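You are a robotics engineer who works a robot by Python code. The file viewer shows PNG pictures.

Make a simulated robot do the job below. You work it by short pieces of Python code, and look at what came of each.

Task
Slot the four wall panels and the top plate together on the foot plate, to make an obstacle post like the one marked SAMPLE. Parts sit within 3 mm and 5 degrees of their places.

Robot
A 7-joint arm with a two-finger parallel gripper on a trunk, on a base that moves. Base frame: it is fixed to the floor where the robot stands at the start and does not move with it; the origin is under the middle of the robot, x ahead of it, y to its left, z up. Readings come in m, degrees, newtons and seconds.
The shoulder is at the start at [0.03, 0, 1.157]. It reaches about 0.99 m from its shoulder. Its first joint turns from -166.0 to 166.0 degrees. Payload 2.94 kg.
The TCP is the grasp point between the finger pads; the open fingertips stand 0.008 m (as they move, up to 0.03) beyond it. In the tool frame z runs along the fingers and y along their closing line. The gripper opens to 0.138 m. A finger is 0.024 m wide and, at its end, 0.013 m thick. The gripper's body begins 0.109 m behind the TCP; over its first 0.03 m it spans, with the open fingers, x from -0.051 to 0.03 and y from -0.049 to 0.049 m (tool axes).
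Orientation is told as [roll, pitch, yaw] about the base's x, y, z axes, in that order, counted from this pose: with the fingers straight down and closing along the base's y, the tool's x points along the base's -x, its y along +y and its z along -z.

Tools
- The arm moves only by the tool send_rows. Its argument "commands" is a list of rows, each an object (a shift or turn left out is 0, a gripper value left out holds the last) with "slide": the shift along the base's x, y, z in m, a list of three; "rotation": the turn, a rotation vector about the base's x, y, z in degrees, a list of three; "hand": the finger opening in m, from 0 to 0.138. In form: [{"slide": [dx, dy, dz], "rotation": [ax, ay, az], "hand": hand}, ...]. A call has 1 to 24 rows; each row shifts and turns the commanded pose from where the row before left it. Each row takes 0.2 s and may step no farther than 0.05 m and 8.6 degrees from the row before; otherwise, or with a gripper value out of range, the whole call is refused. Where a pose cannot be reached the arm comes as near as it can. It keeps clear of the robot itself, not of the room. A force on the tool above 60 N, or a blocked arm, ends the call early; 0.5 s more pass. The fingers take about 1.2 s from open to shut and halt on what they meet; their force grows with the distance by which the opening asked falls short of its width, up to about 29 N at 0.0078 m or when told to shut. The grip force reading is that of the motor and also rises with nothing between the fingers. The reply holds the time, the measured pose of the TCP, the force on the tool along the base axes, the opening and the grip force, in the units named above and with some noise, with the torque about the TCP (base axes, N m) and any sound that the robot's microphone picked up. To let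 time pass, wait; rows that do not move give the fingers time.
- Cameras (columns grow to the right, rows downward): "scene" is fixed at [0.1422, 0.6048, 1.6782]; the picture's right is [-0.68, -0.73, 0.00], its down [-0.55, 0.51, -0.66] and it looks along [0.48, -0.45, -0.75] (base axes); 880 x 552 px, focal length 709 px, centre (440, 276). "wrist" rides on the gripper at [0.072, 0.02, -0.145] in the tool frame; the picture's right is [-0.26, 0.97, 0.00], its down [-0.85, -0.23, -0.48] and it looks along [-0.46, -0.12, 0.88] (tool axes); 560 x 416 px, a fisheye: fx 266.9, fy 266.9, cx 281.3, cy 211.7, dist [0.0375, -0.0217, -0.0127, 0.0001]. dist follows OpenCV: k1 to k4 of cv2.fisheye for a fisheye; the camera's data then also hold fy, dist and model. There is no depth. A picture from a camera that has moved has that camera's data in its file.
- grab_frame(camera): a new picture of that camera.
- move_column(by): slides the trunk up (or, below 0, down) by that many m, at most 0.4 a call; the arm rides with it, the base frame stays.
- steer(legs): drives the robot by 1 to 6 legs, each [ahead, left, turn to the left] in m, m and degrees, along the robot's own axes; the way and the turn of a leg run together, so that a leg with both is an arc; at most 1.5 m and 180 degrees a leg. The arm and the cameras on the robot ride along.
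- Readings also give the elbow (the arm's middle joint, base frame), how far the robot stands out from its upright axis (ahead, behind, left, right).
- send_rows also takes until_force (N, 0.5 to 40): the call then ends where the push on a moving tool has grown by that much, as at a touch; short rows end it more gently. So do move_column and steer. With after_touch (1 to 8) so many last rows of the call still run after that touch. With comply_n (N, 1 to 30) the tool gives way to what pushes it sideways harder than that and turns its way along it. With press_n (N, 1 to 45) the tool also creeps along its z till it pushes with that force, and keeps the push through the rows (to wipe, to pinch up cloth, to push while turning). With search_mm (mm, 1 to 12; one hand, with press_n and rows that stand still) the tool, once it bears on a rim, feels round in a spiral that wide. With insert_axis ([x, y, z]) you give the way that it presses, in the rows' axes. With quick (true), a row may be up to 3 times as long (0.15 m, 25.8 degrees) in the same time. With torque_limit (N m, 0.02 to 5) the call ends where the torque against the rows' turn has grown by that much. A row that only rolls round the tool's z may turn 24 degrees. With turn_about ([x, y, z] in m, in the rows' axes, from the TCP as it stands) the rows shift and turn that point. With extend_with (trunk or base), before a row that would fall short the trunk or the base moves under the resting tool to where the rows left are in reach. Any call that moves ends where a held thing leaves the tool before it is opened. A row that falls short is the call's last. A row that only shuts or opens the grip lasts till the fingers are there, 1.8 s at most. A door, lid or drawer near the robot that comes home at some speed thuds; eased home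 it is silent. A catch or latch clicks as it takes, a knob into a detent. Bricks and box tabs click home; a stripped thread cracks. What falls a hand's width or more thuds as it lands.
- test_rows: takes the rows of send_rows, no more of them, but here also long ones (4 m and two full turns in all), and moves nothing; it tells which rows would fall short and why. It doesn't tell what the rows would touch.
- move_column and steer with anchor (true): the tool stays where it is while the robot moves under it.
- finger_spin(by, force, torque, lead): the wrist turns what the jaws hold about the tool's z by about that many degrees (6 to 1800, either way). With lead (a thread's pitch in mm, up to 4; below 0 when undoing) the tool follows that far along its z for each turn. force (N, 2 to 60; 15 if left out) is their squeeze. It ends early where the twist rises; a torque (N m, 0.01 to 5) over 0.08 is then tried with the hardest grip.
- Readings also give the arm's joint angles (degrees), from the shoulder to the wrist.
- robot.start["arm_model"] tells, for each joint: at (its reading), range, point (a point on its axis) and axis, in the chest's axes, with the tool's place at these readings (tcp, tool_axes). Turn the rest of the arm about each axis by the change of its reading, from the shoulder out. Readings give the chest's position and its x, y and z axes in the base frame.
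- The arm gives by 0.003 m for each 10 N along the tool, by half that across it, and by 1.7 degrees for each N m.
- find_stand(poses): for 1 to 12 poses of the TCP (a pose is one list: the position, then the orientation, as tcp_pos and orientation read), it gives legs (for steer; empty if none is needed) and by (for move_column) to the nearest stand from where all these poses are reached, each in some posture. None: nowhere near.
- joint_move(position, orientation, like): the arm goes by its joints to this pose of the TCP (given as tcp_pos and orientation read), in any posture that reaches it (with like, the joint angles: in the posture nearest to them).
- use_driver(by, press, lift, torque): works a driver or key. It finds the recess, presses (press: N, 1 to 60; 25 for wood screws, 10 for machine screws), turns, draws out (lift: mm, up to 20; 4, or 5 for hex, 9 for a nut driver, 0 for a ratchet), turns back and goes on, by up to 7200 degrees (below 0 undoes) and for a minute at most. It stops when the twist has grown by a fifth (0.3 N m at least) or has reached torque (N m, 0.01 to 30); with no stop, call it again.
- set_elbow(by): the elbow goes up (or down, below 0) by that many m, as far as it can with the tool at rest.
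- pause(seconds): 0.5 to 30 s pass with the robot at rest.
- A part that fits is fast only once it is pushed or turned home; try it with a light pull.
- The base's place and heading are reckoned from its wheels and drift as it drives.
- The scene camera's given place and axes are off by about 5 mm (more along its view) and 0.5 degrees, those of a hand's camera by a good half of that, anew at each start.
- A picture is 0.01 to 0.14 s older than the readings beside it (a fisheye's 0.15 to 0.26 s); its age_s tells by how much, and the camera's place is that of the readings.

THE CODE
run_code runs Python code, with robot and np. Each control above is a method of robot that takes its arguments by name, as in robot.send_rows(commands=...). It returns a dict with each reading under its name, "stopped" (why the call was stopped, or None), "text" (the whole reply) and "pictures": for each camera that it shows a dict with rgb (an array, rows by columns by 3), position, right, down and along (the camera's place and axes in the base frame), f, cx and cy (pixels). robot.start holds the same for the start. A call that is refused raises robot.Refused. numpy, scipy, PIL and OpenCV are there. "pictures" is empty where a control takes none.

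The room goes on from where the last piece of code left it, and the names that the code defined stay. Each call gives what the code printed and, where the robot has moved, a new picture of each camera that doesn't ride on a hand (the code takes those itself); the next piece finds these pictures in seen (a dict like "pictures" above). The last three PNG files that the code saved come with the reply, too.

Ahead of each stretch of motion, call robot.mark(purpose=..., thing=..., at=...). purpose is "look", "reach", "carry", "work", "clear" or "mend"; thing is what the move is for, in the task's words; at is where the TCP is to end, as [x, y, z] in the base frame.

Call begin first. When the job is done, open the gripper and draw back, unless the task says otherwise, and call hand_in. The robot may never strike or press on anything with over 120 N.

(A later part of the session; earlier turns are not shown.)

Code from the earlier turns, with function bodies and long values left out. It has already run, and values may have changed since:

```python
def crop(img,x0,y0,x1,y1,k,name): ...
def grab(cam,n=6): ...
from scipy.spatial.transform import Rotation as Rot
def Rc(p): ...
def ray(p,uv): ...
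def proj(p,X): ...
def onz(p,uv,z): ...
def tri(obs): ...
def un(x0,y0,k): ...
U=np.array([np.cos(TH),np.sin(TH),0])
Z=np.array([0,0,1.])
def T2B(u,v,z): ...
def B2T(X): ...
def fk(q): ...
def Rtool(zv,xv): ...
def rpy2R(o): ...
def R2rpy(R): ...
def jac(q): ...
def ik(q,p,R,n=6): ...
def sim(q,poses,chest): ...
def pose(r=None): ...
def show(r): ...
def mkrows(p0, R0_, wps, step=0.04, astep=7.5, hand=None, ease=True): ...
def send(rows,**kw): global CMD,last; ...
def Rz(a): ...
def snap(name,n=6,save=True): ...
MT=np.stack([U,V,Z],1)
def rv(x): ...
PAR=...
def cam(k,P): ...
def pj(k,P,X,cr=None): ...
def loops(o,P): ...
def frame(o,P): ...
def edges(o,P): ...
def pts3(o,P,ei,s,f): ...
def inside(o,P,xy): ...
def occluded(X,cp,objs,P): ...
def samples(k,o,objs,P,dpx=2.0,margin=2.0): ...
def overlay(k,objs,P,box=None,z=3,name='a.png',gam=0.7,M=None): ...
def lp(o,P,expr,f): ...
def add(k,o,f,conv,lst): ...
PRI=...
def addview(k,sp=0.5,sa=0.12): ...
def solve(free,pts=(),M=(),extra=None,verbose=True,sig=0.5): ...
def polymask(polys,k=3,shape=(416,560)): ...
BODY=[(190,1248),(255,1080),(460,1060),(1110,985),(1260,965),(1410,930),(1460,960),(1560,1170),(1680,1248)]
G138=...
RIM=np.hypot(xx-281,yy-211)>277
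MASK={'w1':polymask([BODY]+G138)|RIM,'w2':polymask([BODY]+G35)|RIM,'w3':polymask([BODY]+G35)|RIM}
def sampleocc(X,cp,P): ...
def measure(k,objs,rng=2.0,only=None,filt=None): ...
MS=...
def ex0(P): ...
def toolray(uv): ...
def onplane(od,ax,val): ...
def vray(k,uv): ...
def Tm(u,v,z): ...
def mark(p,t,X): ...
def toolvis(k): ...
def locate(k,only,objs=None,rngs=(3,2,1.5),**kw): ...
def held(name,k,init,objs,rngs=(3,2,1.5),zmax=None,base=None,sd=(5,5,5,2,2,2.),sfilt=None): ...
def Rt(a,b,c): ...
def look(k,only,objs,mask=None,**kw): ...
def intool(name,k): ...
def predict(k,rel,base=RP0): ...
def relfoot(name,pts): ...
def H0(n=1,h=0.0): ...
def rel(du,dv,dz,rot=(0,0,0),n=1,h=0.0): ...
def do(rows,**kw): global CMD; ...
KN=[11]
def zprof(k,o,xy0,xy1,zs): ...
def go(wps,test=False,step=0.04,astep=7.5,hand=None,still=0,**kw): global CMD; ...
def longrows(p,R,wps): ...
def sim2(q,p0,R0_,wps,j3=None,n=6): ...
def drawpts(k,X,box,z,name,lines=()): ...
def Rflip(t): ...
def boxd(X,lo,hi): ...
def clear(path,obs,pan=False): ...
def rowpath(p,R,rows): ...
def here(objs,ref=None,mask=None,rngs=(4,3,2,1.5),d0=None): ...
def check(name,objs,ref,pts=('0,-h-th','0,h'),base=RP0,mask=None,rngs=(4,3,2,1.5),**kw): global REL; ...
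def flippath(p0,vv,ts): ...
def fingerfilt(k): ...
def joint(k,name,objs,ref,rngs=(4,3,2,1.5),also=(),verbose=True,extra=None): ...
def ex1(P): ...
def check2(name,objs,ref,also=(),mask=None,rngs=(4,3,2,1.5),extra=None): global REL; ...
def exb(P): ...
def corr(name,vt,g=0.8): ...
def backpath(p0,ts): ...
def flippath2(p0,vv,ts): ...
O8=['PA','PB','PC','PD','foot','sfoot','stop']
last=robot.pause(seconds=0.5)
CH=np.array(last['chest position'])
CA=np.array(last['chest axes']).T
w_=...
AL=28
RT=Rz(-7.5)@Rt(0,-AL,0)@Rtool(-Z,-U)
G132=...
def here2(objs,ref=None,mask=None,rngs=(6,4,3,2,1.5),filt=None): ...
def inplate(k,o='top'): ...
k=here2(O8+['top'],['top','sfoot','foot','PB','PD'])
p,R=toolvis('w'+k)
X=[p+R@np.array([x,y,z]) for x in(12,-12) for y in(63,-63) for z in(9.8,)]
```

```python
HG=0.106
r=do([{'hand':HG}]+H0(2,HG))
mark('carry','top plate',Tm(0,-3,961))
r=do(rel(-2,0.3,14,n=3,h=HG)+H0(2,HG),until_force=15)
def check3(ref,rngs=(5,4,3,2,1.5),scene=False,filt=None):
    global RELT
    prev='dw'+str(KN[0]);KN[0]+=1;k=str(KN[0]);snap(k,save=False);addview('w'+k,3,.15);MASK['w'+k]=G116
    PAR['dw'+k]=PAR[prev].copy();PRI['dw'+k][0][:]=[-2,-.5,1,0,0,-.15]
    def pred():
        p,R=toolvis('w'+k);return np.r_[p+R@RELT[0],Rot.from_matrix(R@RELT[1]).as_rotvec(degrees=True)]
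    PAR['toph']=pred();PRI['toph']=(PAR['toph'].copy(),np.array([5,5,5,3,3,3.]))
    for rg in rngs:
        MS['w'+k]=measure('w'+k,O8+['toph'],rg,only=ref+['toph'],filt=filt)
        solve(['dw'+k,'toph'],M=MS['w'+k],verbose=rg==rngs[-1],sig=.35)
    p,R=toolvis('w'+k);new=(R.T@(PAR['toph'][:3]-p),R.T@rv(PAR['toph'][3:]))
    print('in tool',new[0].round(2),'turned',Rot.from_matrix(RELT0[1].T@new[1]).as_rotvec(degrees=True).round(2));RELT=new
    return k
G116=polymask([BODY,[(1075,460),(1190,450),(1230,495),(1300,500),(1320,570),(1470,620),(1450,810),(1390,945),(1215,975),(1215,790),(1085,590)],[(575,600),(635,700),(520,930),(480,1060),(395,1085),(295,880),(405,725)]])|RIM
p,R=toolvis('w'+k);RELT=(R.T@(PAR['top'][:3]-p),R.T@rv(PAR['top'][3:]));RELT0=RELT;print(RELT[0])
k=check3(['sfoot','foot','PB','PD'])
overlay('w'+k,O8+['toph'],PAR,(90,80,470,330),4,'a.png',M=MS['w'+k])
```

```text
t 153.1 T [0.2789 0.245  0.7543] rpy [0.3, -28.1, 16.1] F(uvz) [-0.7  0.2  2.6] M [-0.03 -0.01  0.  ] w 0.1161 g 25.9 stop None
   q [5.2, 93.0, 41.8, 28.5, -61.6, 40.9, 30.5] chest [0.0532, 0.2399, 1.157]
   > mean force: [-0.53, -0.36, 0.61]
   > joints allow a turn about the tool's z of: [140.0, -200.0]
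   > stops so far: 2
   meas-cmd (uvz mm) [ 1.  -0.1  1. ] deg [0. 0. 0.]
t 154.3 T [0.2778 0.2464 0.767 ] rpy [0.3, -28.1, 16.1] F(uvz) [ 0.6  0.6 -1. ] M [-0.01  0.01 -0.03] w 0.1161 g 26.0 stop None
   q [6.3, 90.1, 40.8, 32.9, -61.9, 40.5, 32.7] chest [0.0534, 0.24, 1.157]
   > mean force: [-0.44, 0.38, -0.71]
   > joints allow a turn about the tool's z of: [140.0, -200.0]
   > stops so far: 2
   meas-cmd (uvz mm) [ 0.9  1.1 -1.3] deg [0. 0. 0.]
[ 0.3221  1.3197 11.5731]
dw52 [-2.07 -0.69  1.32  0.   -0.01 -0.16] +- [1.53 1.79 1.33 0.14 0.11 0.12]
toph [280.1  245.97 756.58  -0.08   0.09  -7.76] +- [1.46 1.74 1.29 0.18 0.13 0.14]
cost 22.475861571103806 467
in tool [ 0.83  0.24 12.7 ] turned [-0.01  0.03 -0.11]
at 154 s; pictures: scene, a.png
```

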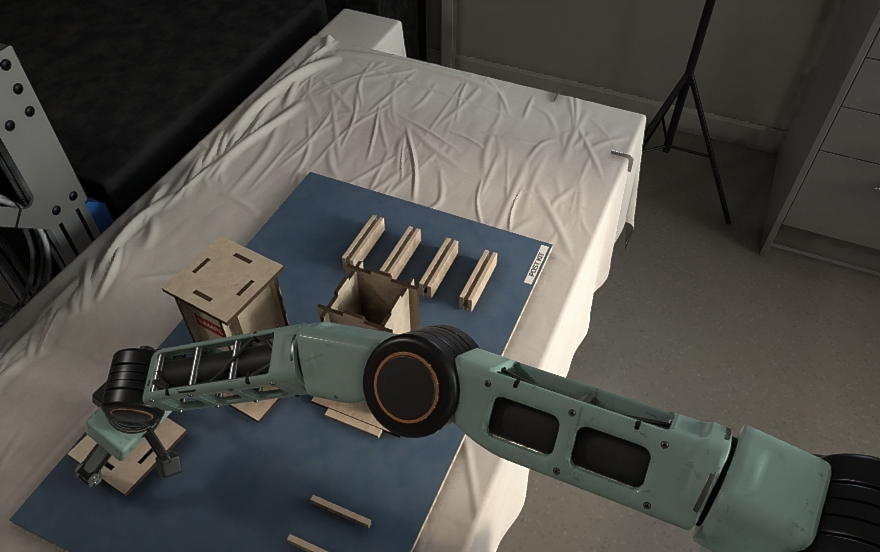

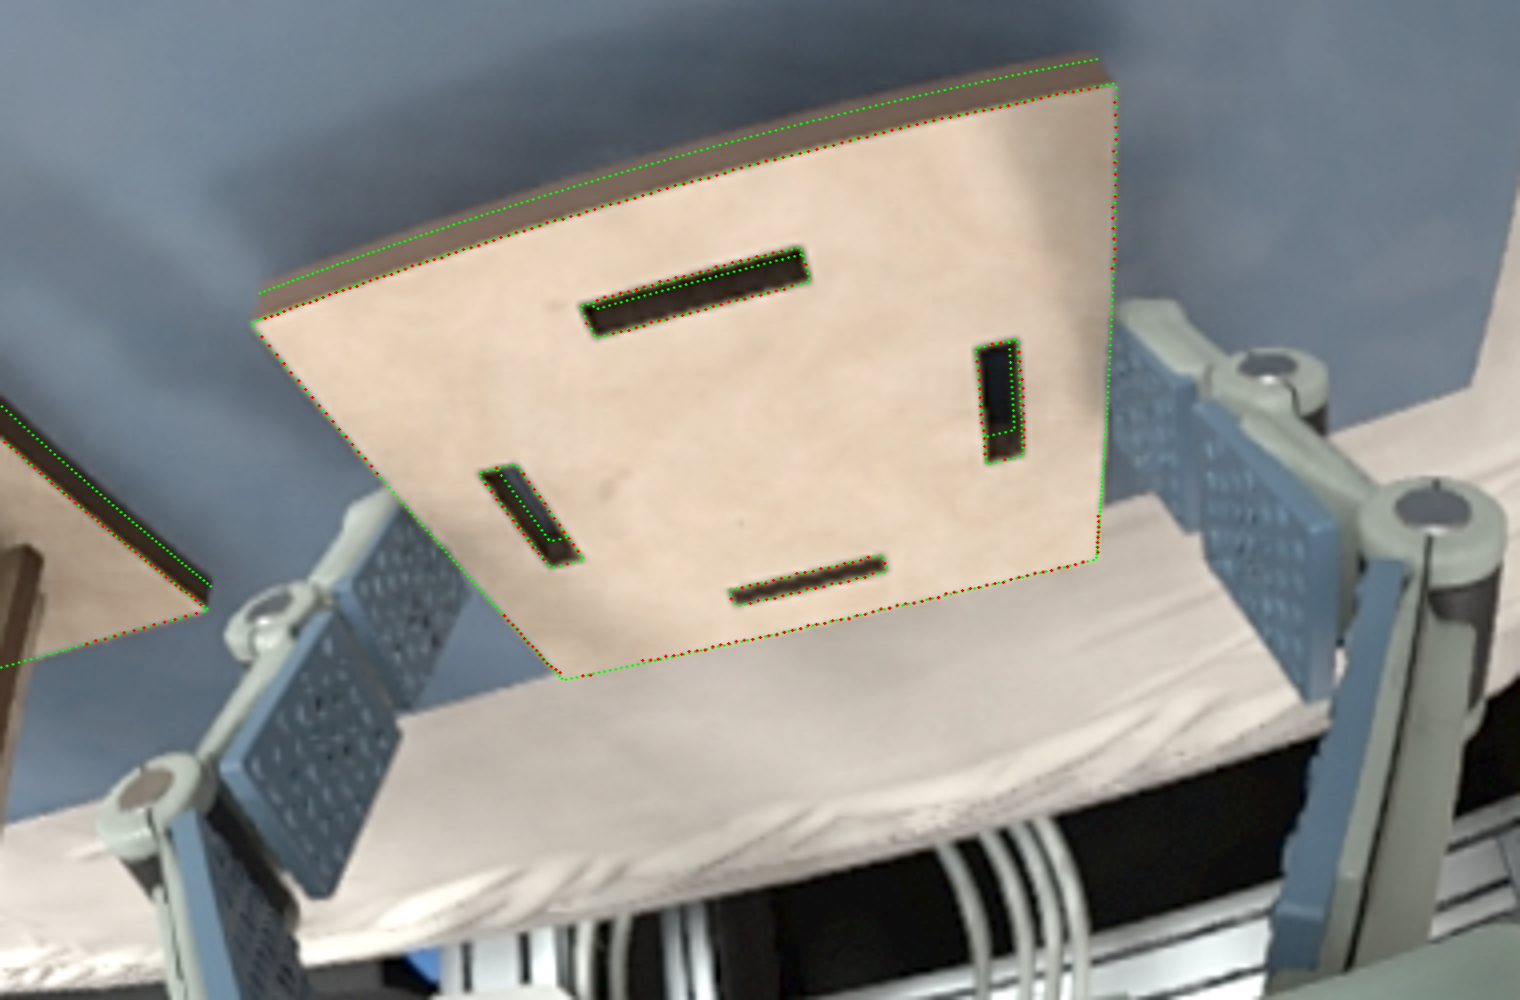

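```python
RF_=Rz(7.95)@Rt(0.08,-0.09,0)@pose()[1];Rm=Rz(4)@pose()[1]
w_=[(Tm(245,250,815),pose()[1]),(Tm(95,238,960),Rm),(Tm(25,140,1003),RF_),(Tm(2,20,997),RF_),(Tm(0.5,-2.7,978),RF_)]
go(w_,test=True,step=0.03,hand=HG)
r=go(w_,step=0.03,hand=HG,still=3)
k=check3(['foot','PA','PC','PD','PB','stop','sfoot'])
def relpost():
    pf,Rf=PAR['foot'][:3],rv(PAR['foot'][3:]);c=Rf.T@(PAR['toph'][:3]-pf);ro=Rot.from_matrix(Rf.T@rv(PAR['toph'][3:])).as_rotvec(degrees=True)
    print('plate rel',(c-[0,0,208.4]).round(2),ro.round(2));return c-[0,0,208.4],ro
relpost()
overlay('w'+k,O8+['toph'],PAR,(70,0,470,330),4,'a.png',M=MS['w'+k])
overlay('s'+k,O8+['toph'],PAR,(280,220,460,445),6,'b.png')
```

```text
20 every row is in reach
t 159.0 T [ 0.0015 -0.0029  0.9769] rpy [0.0, -28.2, 24.0] F(uvz) [ 0.6 -0.1 -0.5] M [0.03 0.01 0.01] w 0.1161 g 26.7 stop None
   q [71.6, 44.2, 58.2, 109.0, -54.8, 26.7, 14.0] chest [0.0534, 0.2402, 1.1563]
   > mean force: [0.19, -0.06, -0.55]
   > joints allow a turn about the tool's z of: [250.0, -200.0]
   > stops so far: 2
   meas-cmd (uvz mm) [ 1.  -0.2 -1.1] deg [-0.36 -0.02 -0.19]
dw53 [-3.04 -2.39  1.39  0.16  0.15  0.03] +- [0.16 0.11 0.17 0.03 0.04 0.03]
toph [  3.38  -3.96 967.12  -0.21  -0.02   0.01] +- [0.14 0.06 0.13 0.12 0.07 0.08]
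cost 76.26053283191658 888
in tool [ 0.8   0.25 12.77] turned [-0.06 -0.   -0.11]
plate rel [-1.09 -0.46 15.7 ] [-0.21 -0.03 -0.2 ]
at 159 s; pictures: scene, a.png, b.png
```

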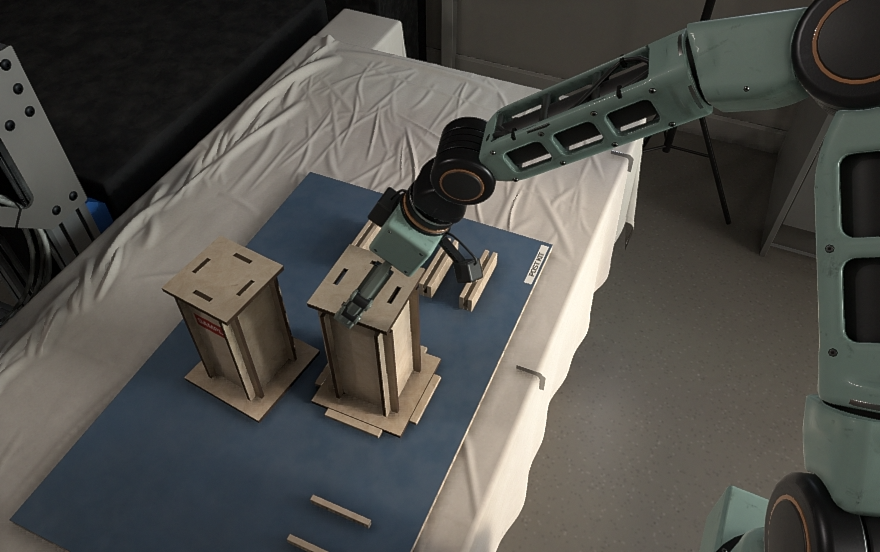

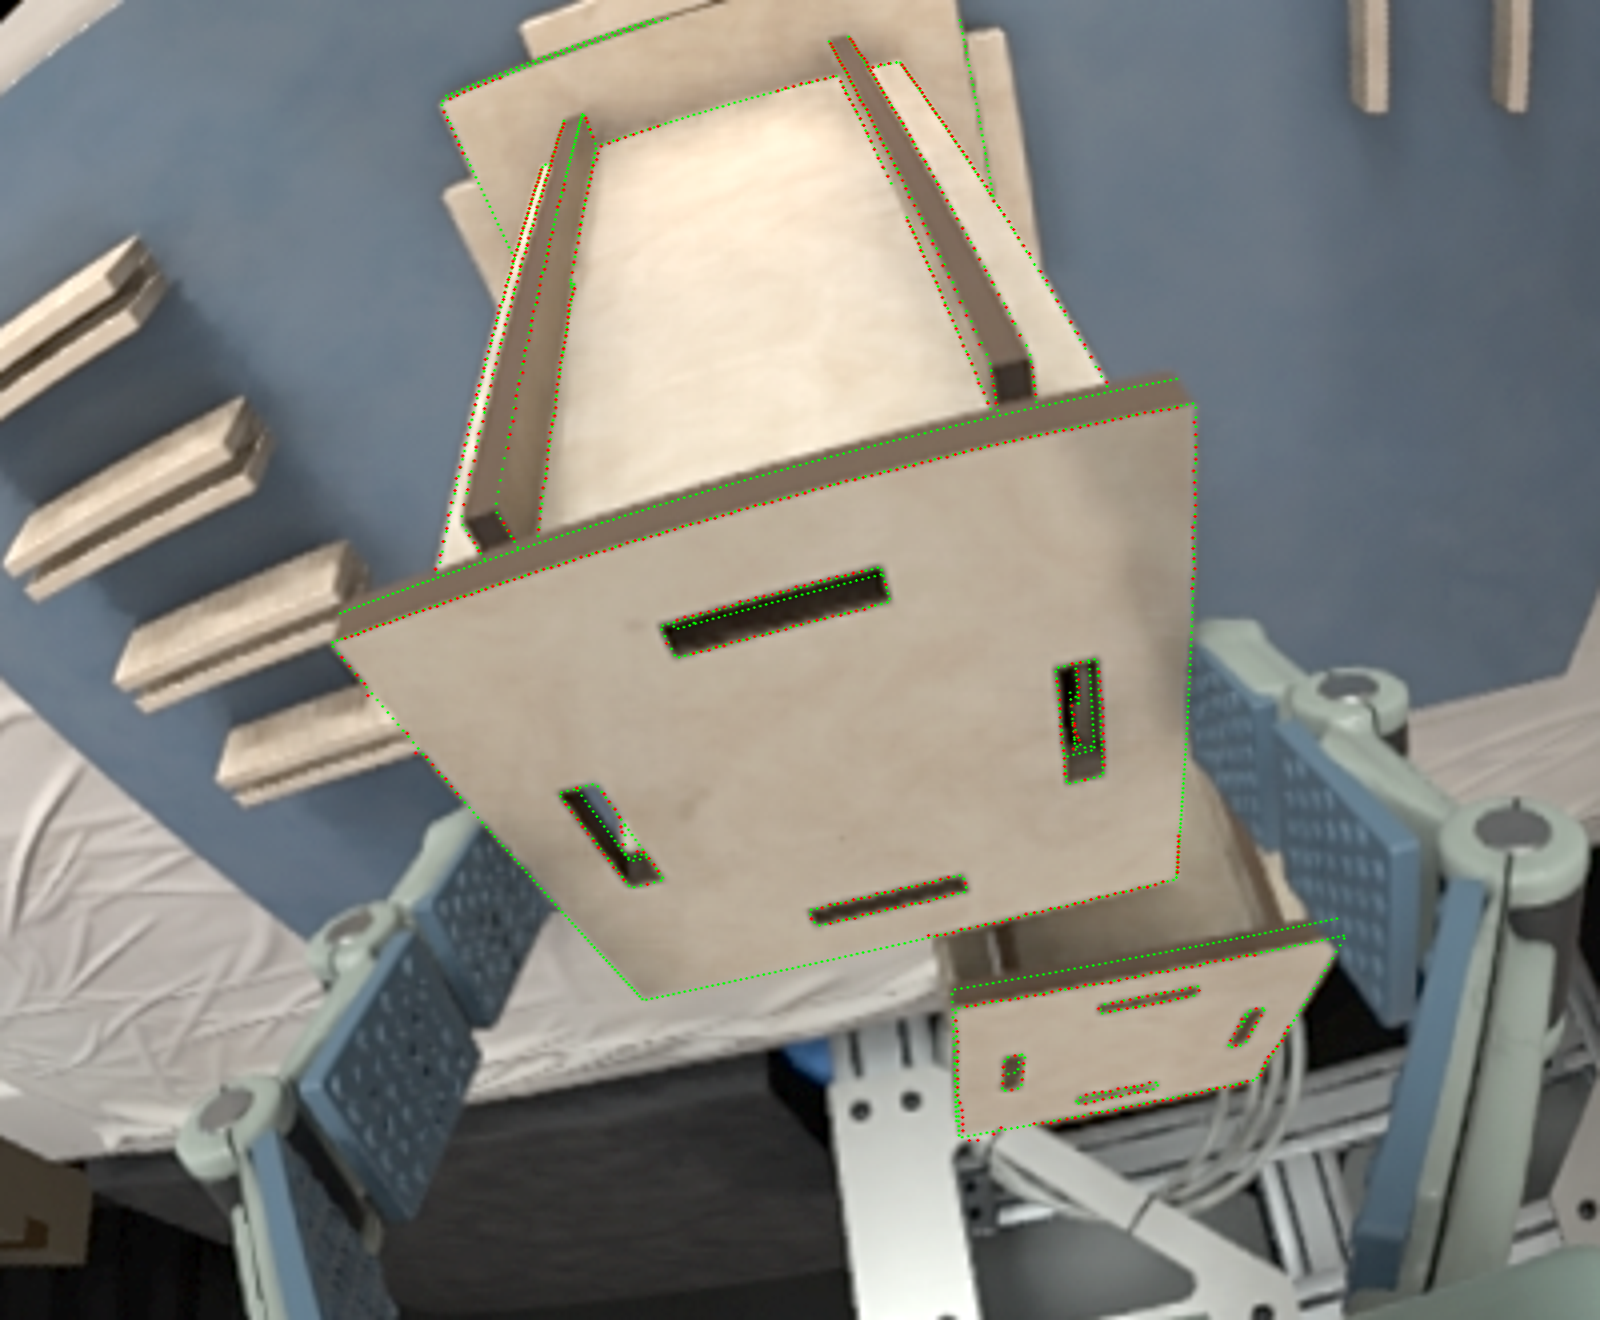

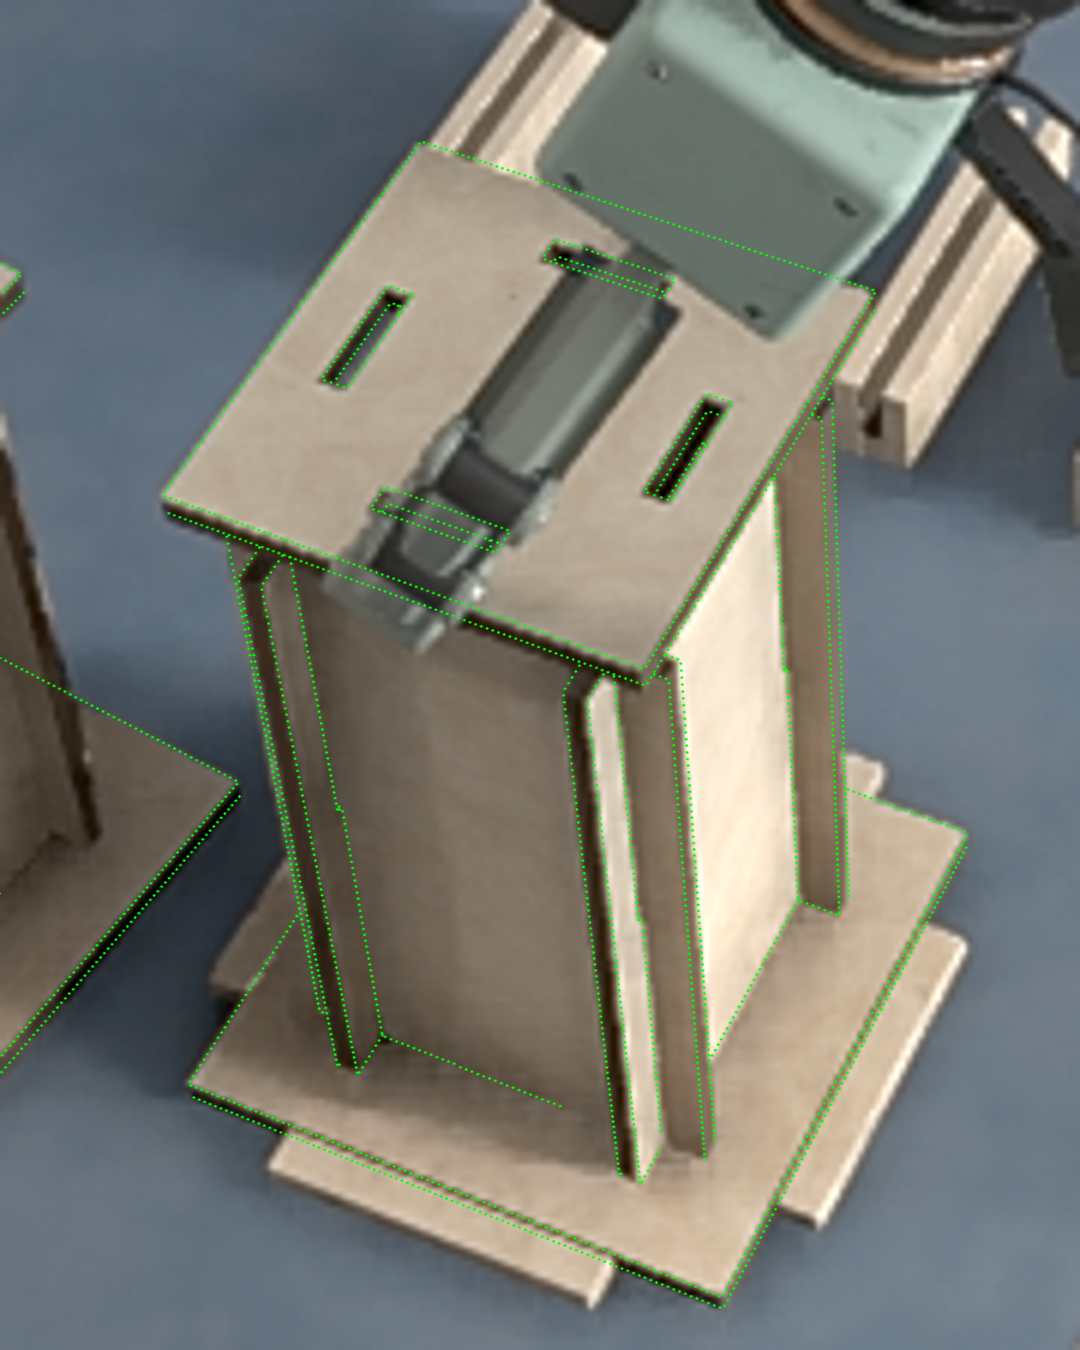

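```python
REFS=['foot','PA','PC','PD','PB','stop','sfoot']
r=do(rel(0.9,0.3,-5.5,(0.15,0,0.15),n=2,h=HG)+H0(2,HG),until_force=3)
k=check3(REFS);c,ro=relpost()
```

```text
t 160.0 T [ 0.0015 -0.0021  0.973 ] rpy [0.0, -28.2, 23.8] F(uvz) [ 0.3 -0.  -0.9] M [-0.02 -0.04 -0.03] w 0.1161 g 25.8 stop None
   q [71.1, 44.5, 57.4, 109.1, -55.3, 26.1, 14.4] chest [0.0533, 0.2402, 1.1563]
   > mean force: [-0.21, -0.07, -0.77]
   > joints allow a turn about the tool's z of: [250.0, -200.0]
   > stops so far: 2
   meas-cmd (uvz mm) [-0.9  0.6  1.6] deg [-0.15  0.   -0.35]
dw54 [-2.74 -2.39  0.99  0.07  0.06 -0.06] +- [0.16 0.13 0.19 0.03 0.04 0.03]
toph [  4.05  -3.88 961.7   -0.25  -0.06   0.01] +- [0.14 0.07 0.13 0.12 0.07 0.09]
cost 80.01370615276525 895
in tool [ 0.8   0.27 12.78] turned [-0.06 -0.01 -0.1 ]
plate rel [-0.43 -0.37 10.28] [-0.25 -0.07 -0.21]
at 160 s; pictures: scene
```

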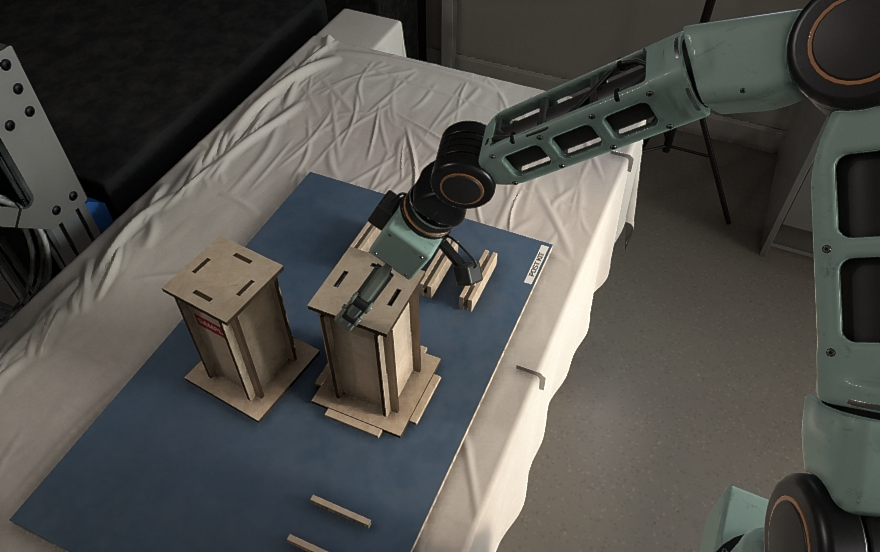

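```python
r=do(rel(0.2,0.3,-1.5,(0.05,0,0.05),n=1,h=HG)+rel(0,0,-7,n=5,h=HG)+H0(2,HG),until_force=3)
k=check3(REFS);c,ro=relpost()
overlay('w'+k,[],PAR,(130,60,410,290),5,'a.png')
```

```text
t 161.8 T [ 0.0028 -0.0041  0.9648] rpy [0.3, -28.1, 24.3] F(uvz) [ 0.2 -0.4 -0.3] M [0. 0. 0.] w 0.1161 g 26.7 stop None
   q [70.6, 45.3, 56.7, 108.9, -55.7, 25.7, 14.1] chest [0.0533, 0.2402, 1.1563]
   > mean force: [0.33, 0.1, -0.75]
   > joints allow a turn about the tool's z of: [250.0, -200.0]
   > stops so far: 2
   meas-cmd (uvz mm) [ 1.1 -2.3  0.3] deg [0.21 0.1  0.59]
dw55 [-1.4  -1.06  1.82 -0.06  0.11 -0.02] +- [0.08 0.15 0.1  0.03 0.02 0.03]
toph [  4.06  -3.82 954.29  -0.01   0.18   0.31] +- [0.12 0.07 0.11 0.13 0.07 0.09]
cost 64.25767050477643 909
in tool [ 0.81  0.26 12.75] turned [-0.06 -0.01 -0.1 ]
plate rel [-0.41 -0.31  2.87] [-0.01  0.18  0.09]
at 162 s; pictures: scene, a.png
```

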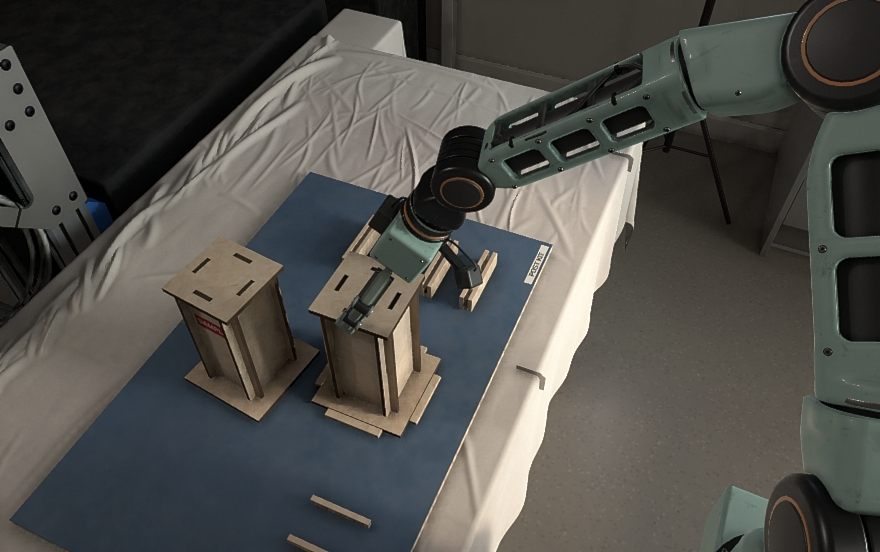

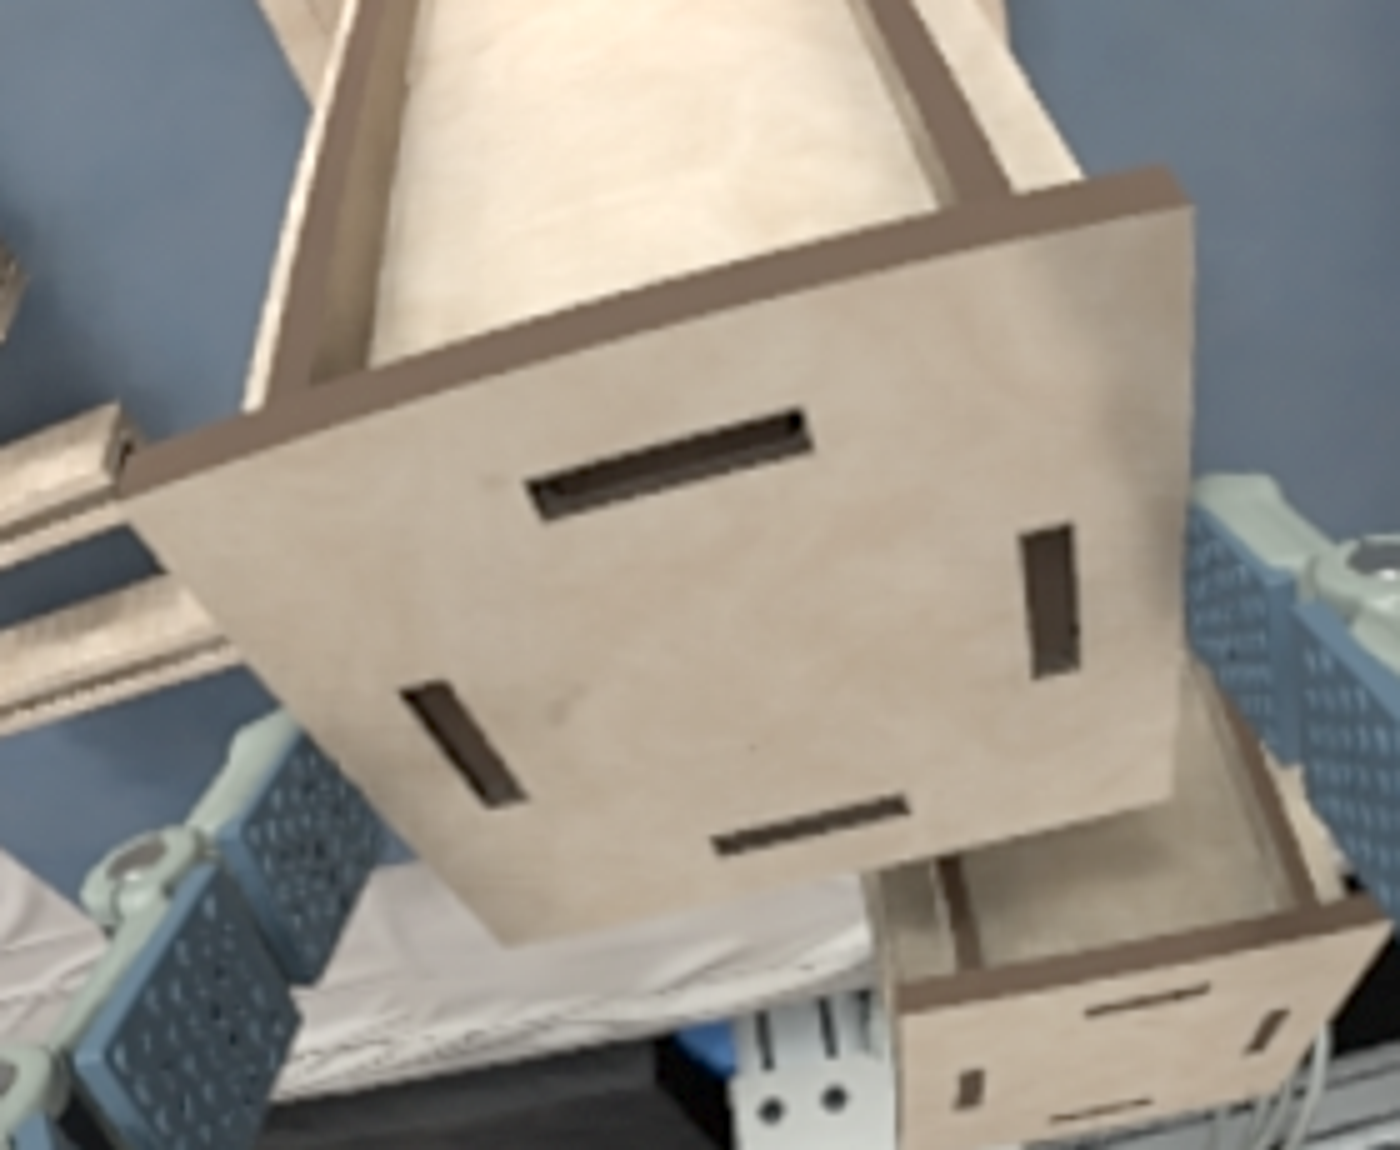

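```python
mark('work','top plate',pose()[0]-0.003*Z)
r=do(rel(0,0,-7.5,n=5,h=HG)+H0(2,HG),until_force=11)
k=check3(REFS);c,ro=relpost()
overlay('w'+k,[],PAR,(130,60,410,290),5,'a.png')
```

```text
t 163.4 T [ 0.0018 -0.0033  0.9621] rpy [0.3, -28.3, 24.3] F(uvz) [-1.8 -1.3 10.7] M [0.05 0.04 0.01] w 0.1161 g 26.3 stop None
   q [70.1, 45.5, 55.9, 108.9, -56.1, 24.9, 14.4] chest [0.0514, 0.2396, 1.1559]
   > mean force: [-1.47, -0.8, 9.92]
   > joints allow a turn about the tool's z of: [260.0, -200.0]
   > stops so far: 2
   meas-cmd (uvz mm) [-1.   0.8  4.8] deg [ 0.  -0.2  0. ]
dw56 [-2.43 -1.34  2.02  0.07 -0.03 -0.02] +- [0.09 0.14 0.1  0.03 0.02 0.03]
toph [  4.32  -3.84 951.38   0.     0.04   0.36] +- [0.12 0.07 0.1  0.13 0.07 0.09]
cost 125.52282967571752 1026
in tool [ 0.81  0.21 12.69] turned [-0.03  0.15 -0.09]
plate rel [-0.15 -0.34 -0.04] [0.   0.04 0.15]
at 163 s; pictures: scene, a.png
```

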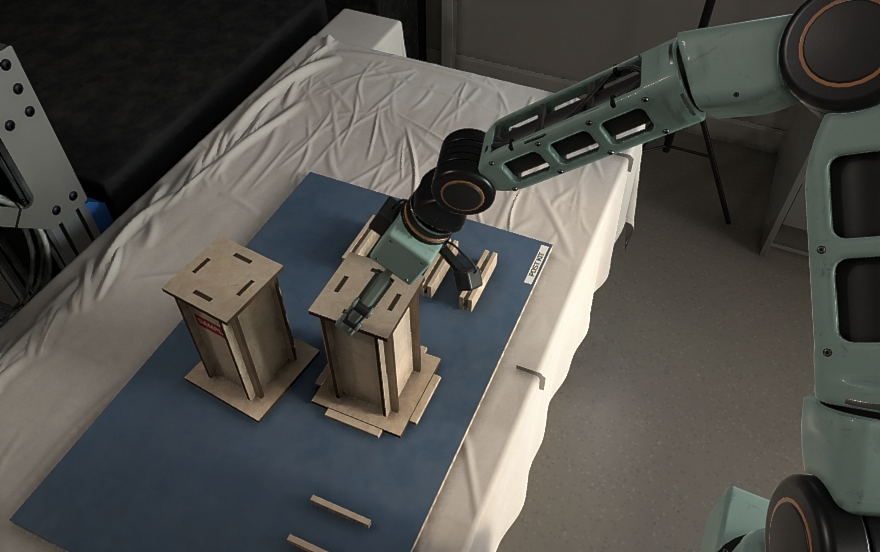

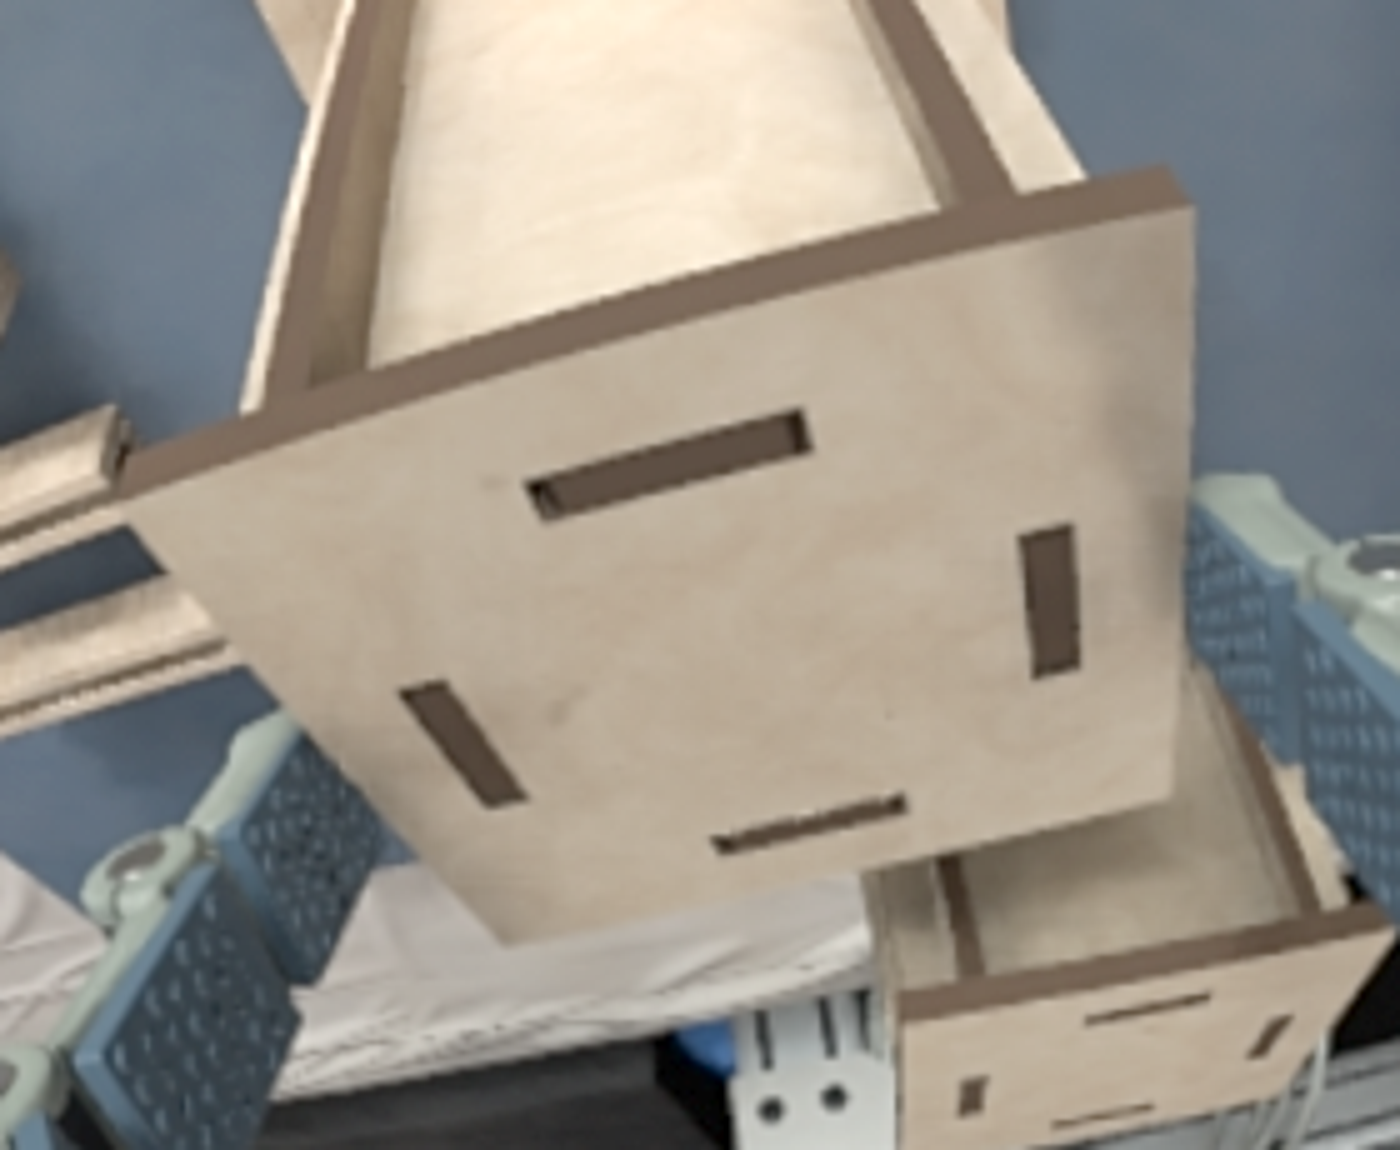

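```python
p0,R0_=pose();end=Tm(-70,-15,1085)
mark('clear','top plate',end)
rows=rel(0,0,4,n=1,h=HG)+H0(1,HG)+[{'hand':0.138}]+[dict(x,hand=0.138) for x in mkrows(p0,R0_,[(p0+0.035*Z-0.008*U,R0_),(end,R0_)],step=0.03)]+H0(2,0.138)
t=robot.test_rows(commands=rows)['text'];print(t)
if t.startswith('every'):
    r=do(rows)
    k=here2(O8+['toph'],REFS+['toph'],mask=MASK['w1'])
    parts=['PA','PB','PC','PD','toph']
    for o in parts: PRI[o]=(PAR[o].copy(),np.array([2,2,2,1,1,1.]))
    for rg in(2,1.5):
        M=measure('w'+k,O8+['toph'],rg)+measure('s'+k,O8+['toph'],rg,only=parts)
        solve(parts+['dw'+k],M=M,verbose=False,sig=.35)
    for o in parts[:4]: relfoot(o,['0,0'])
    relpost()
    overlay('s'+k,[],PAR,(140,190,520,460),4,'a.png');overlay('w'+k,O8+['toph'],PAR,(120,0,460,300),4,'b.png')
```

```text
every row is in reach
t 166.1 T [-0.0693 -0.0142  1.0815] rpy [0.3, -28.3, 24.3] F(uvz) [-0.3  0.3 -0.2] M [-0.04 -0.    0.01] w 0.1381 g 0.0 stop None
   q [96.5, 37.1, 81.7, 114.1, -40.8, 37.8, 0.5] chest [0.054, 0.2405, 1.1565]
   > mean force: [-0.76, -0.23, 0.47]
   > joints allow a turn about the tool's z of: [220.0, -190.0]
   > stops so far: 2
   meas-cmd (uvz mm) [ 0.7  0.8 -7.5] deg [0. 0. 0.]
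w57 d [-2.64 -1.64  1.77 -0.08 -0.16 -0.08] tcp vis [ -71.27  -15.88 1083.92] vis-read [-1.94 -1.65  2.42] [-0.01 -0.17 -0.2 ] med 0.15
PA 0,0 [-40.06   0.52 100.44]
   rot [ 0.02 -0.   -0.02]
PB 0,0 [ 39.98   0.8  100.41]
   rot [-0.04 -0.06  0.15]
PC 0,0 [ -0.01 -39.4  100.85]
   rot [0.02 0.28 0.33]
PD 0,0 [ -0.42  40.35 100.5 ]
   rot [-0.03  0.12  0.17]
plate rel [-0.04  0.32 -0.08] [-0.1   0.09  0.04]
at 166 s; pictures: scene, a.png, b.png
```

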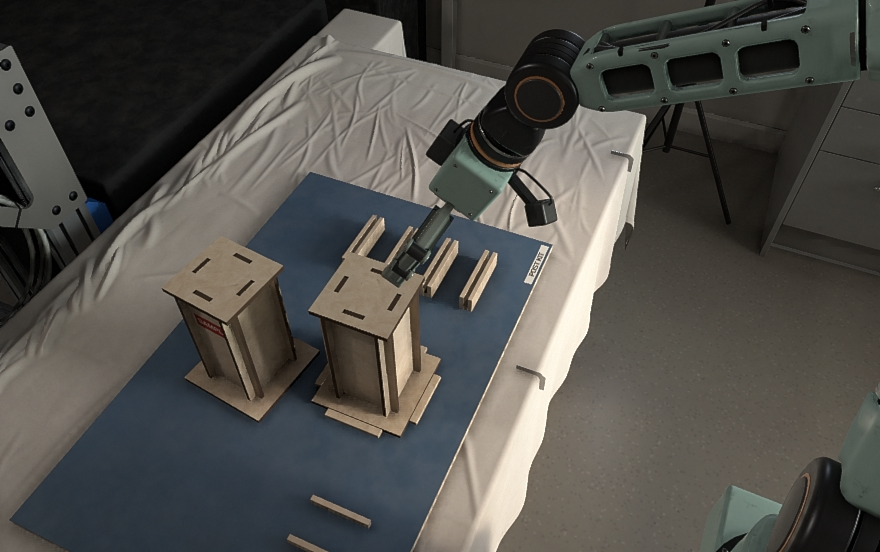

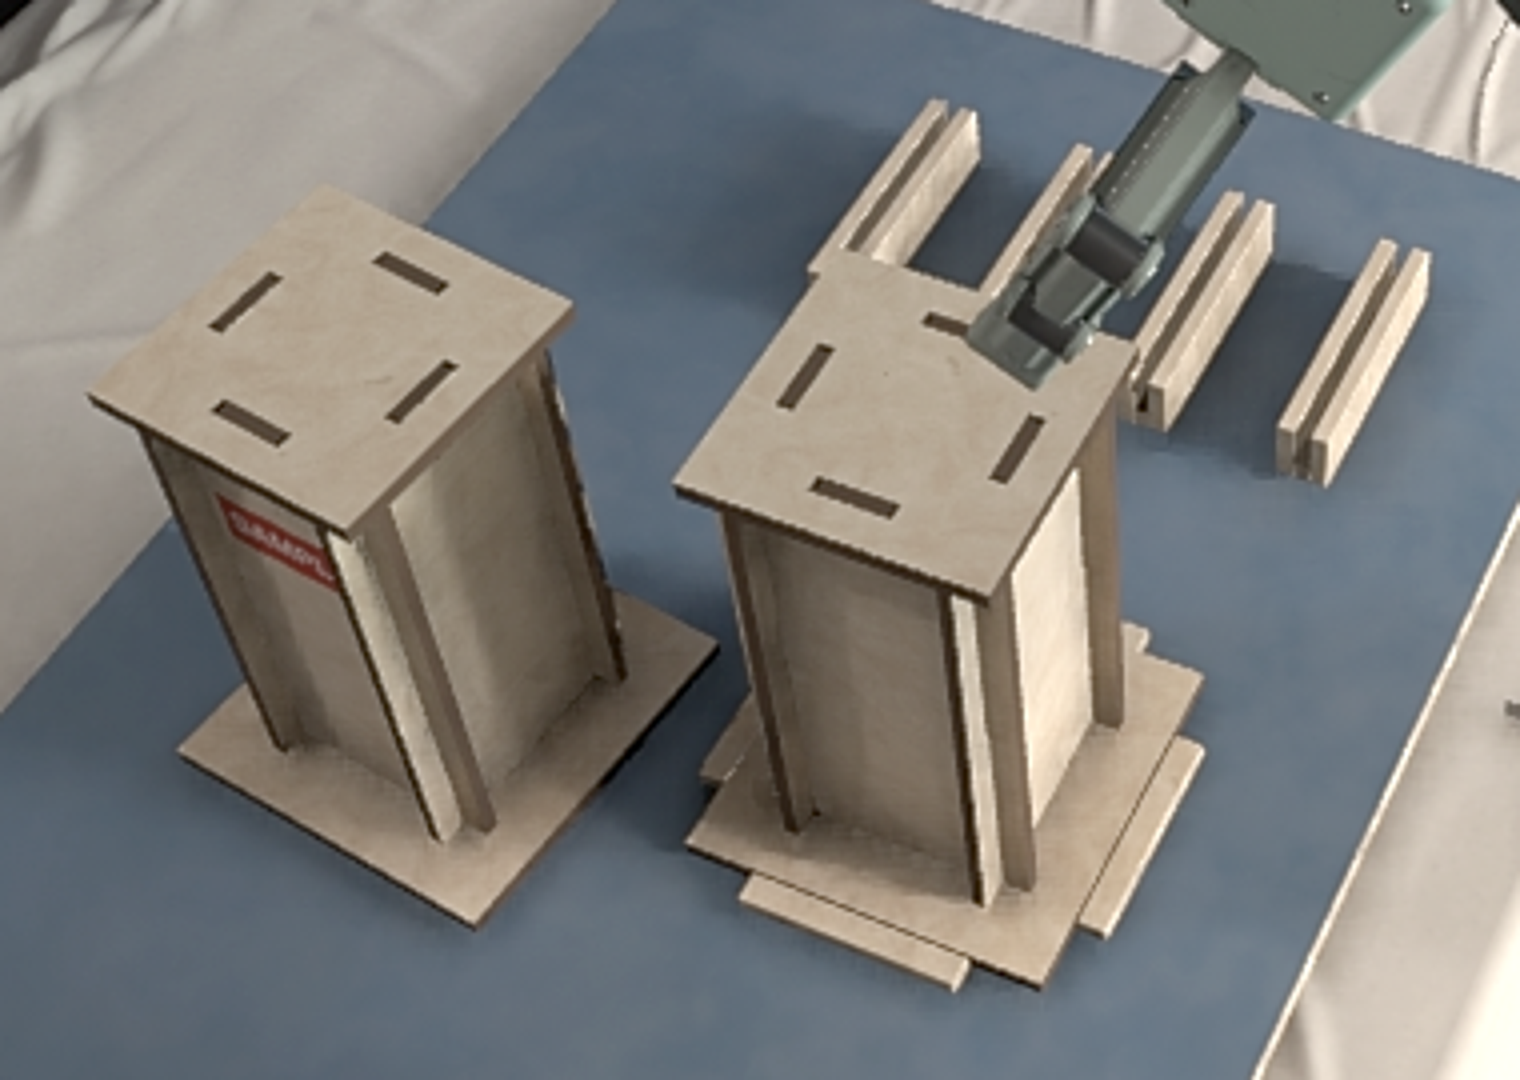

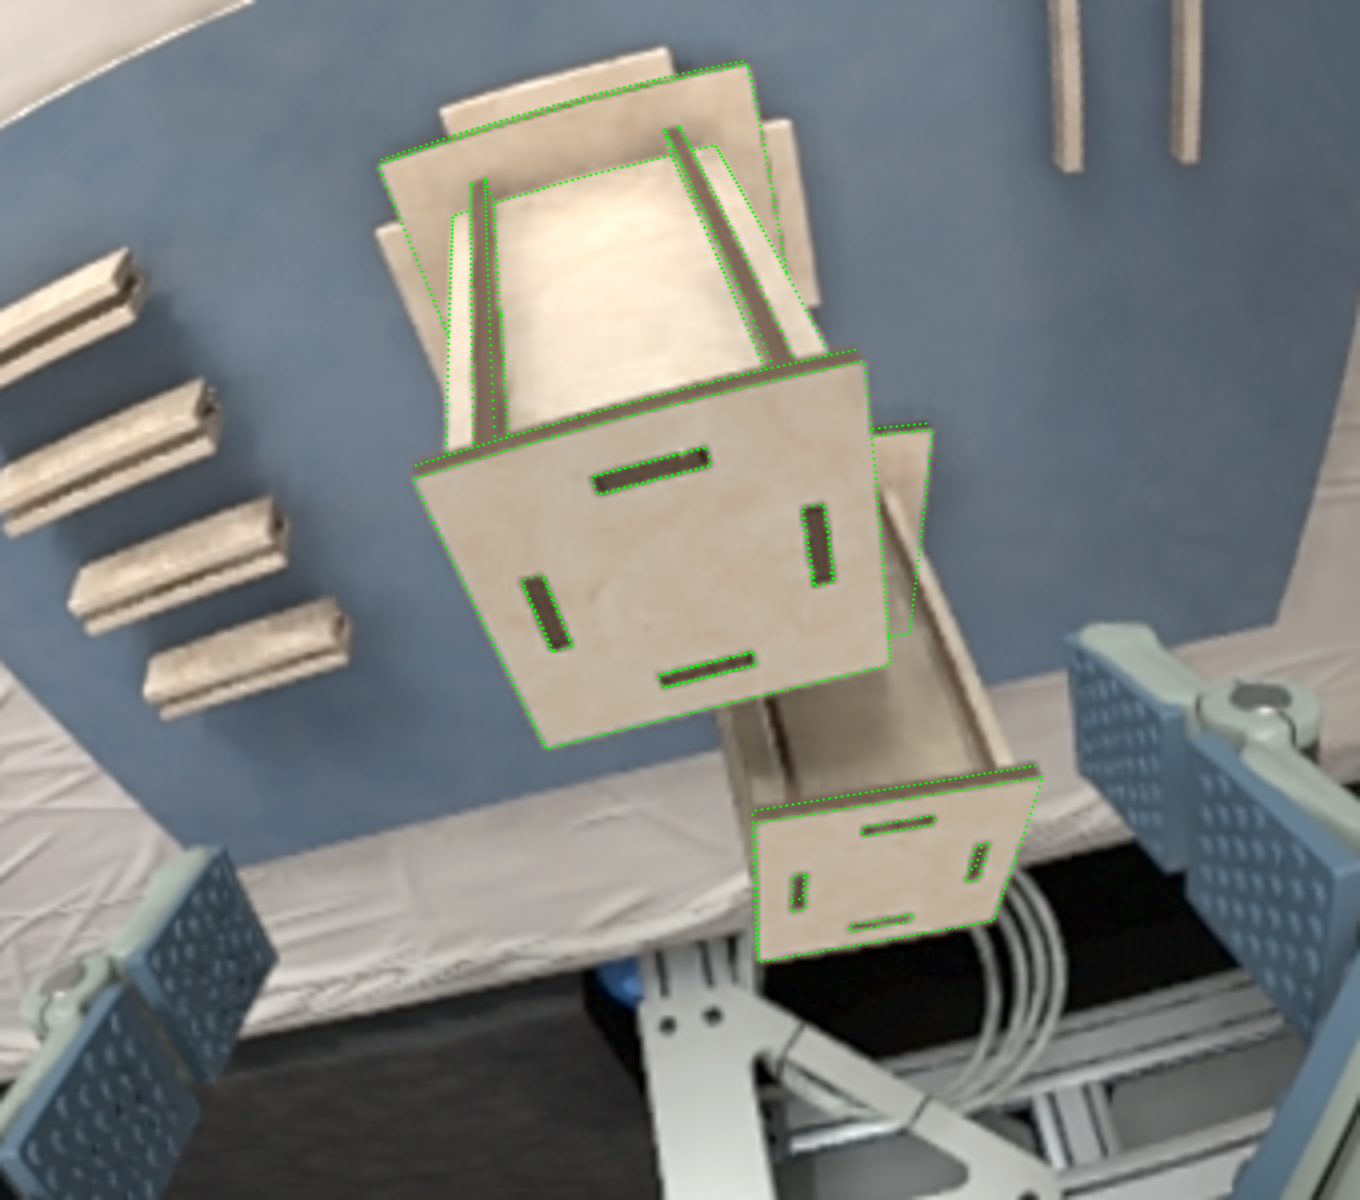

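Request:
hand_in()

```text
Handed in.
```

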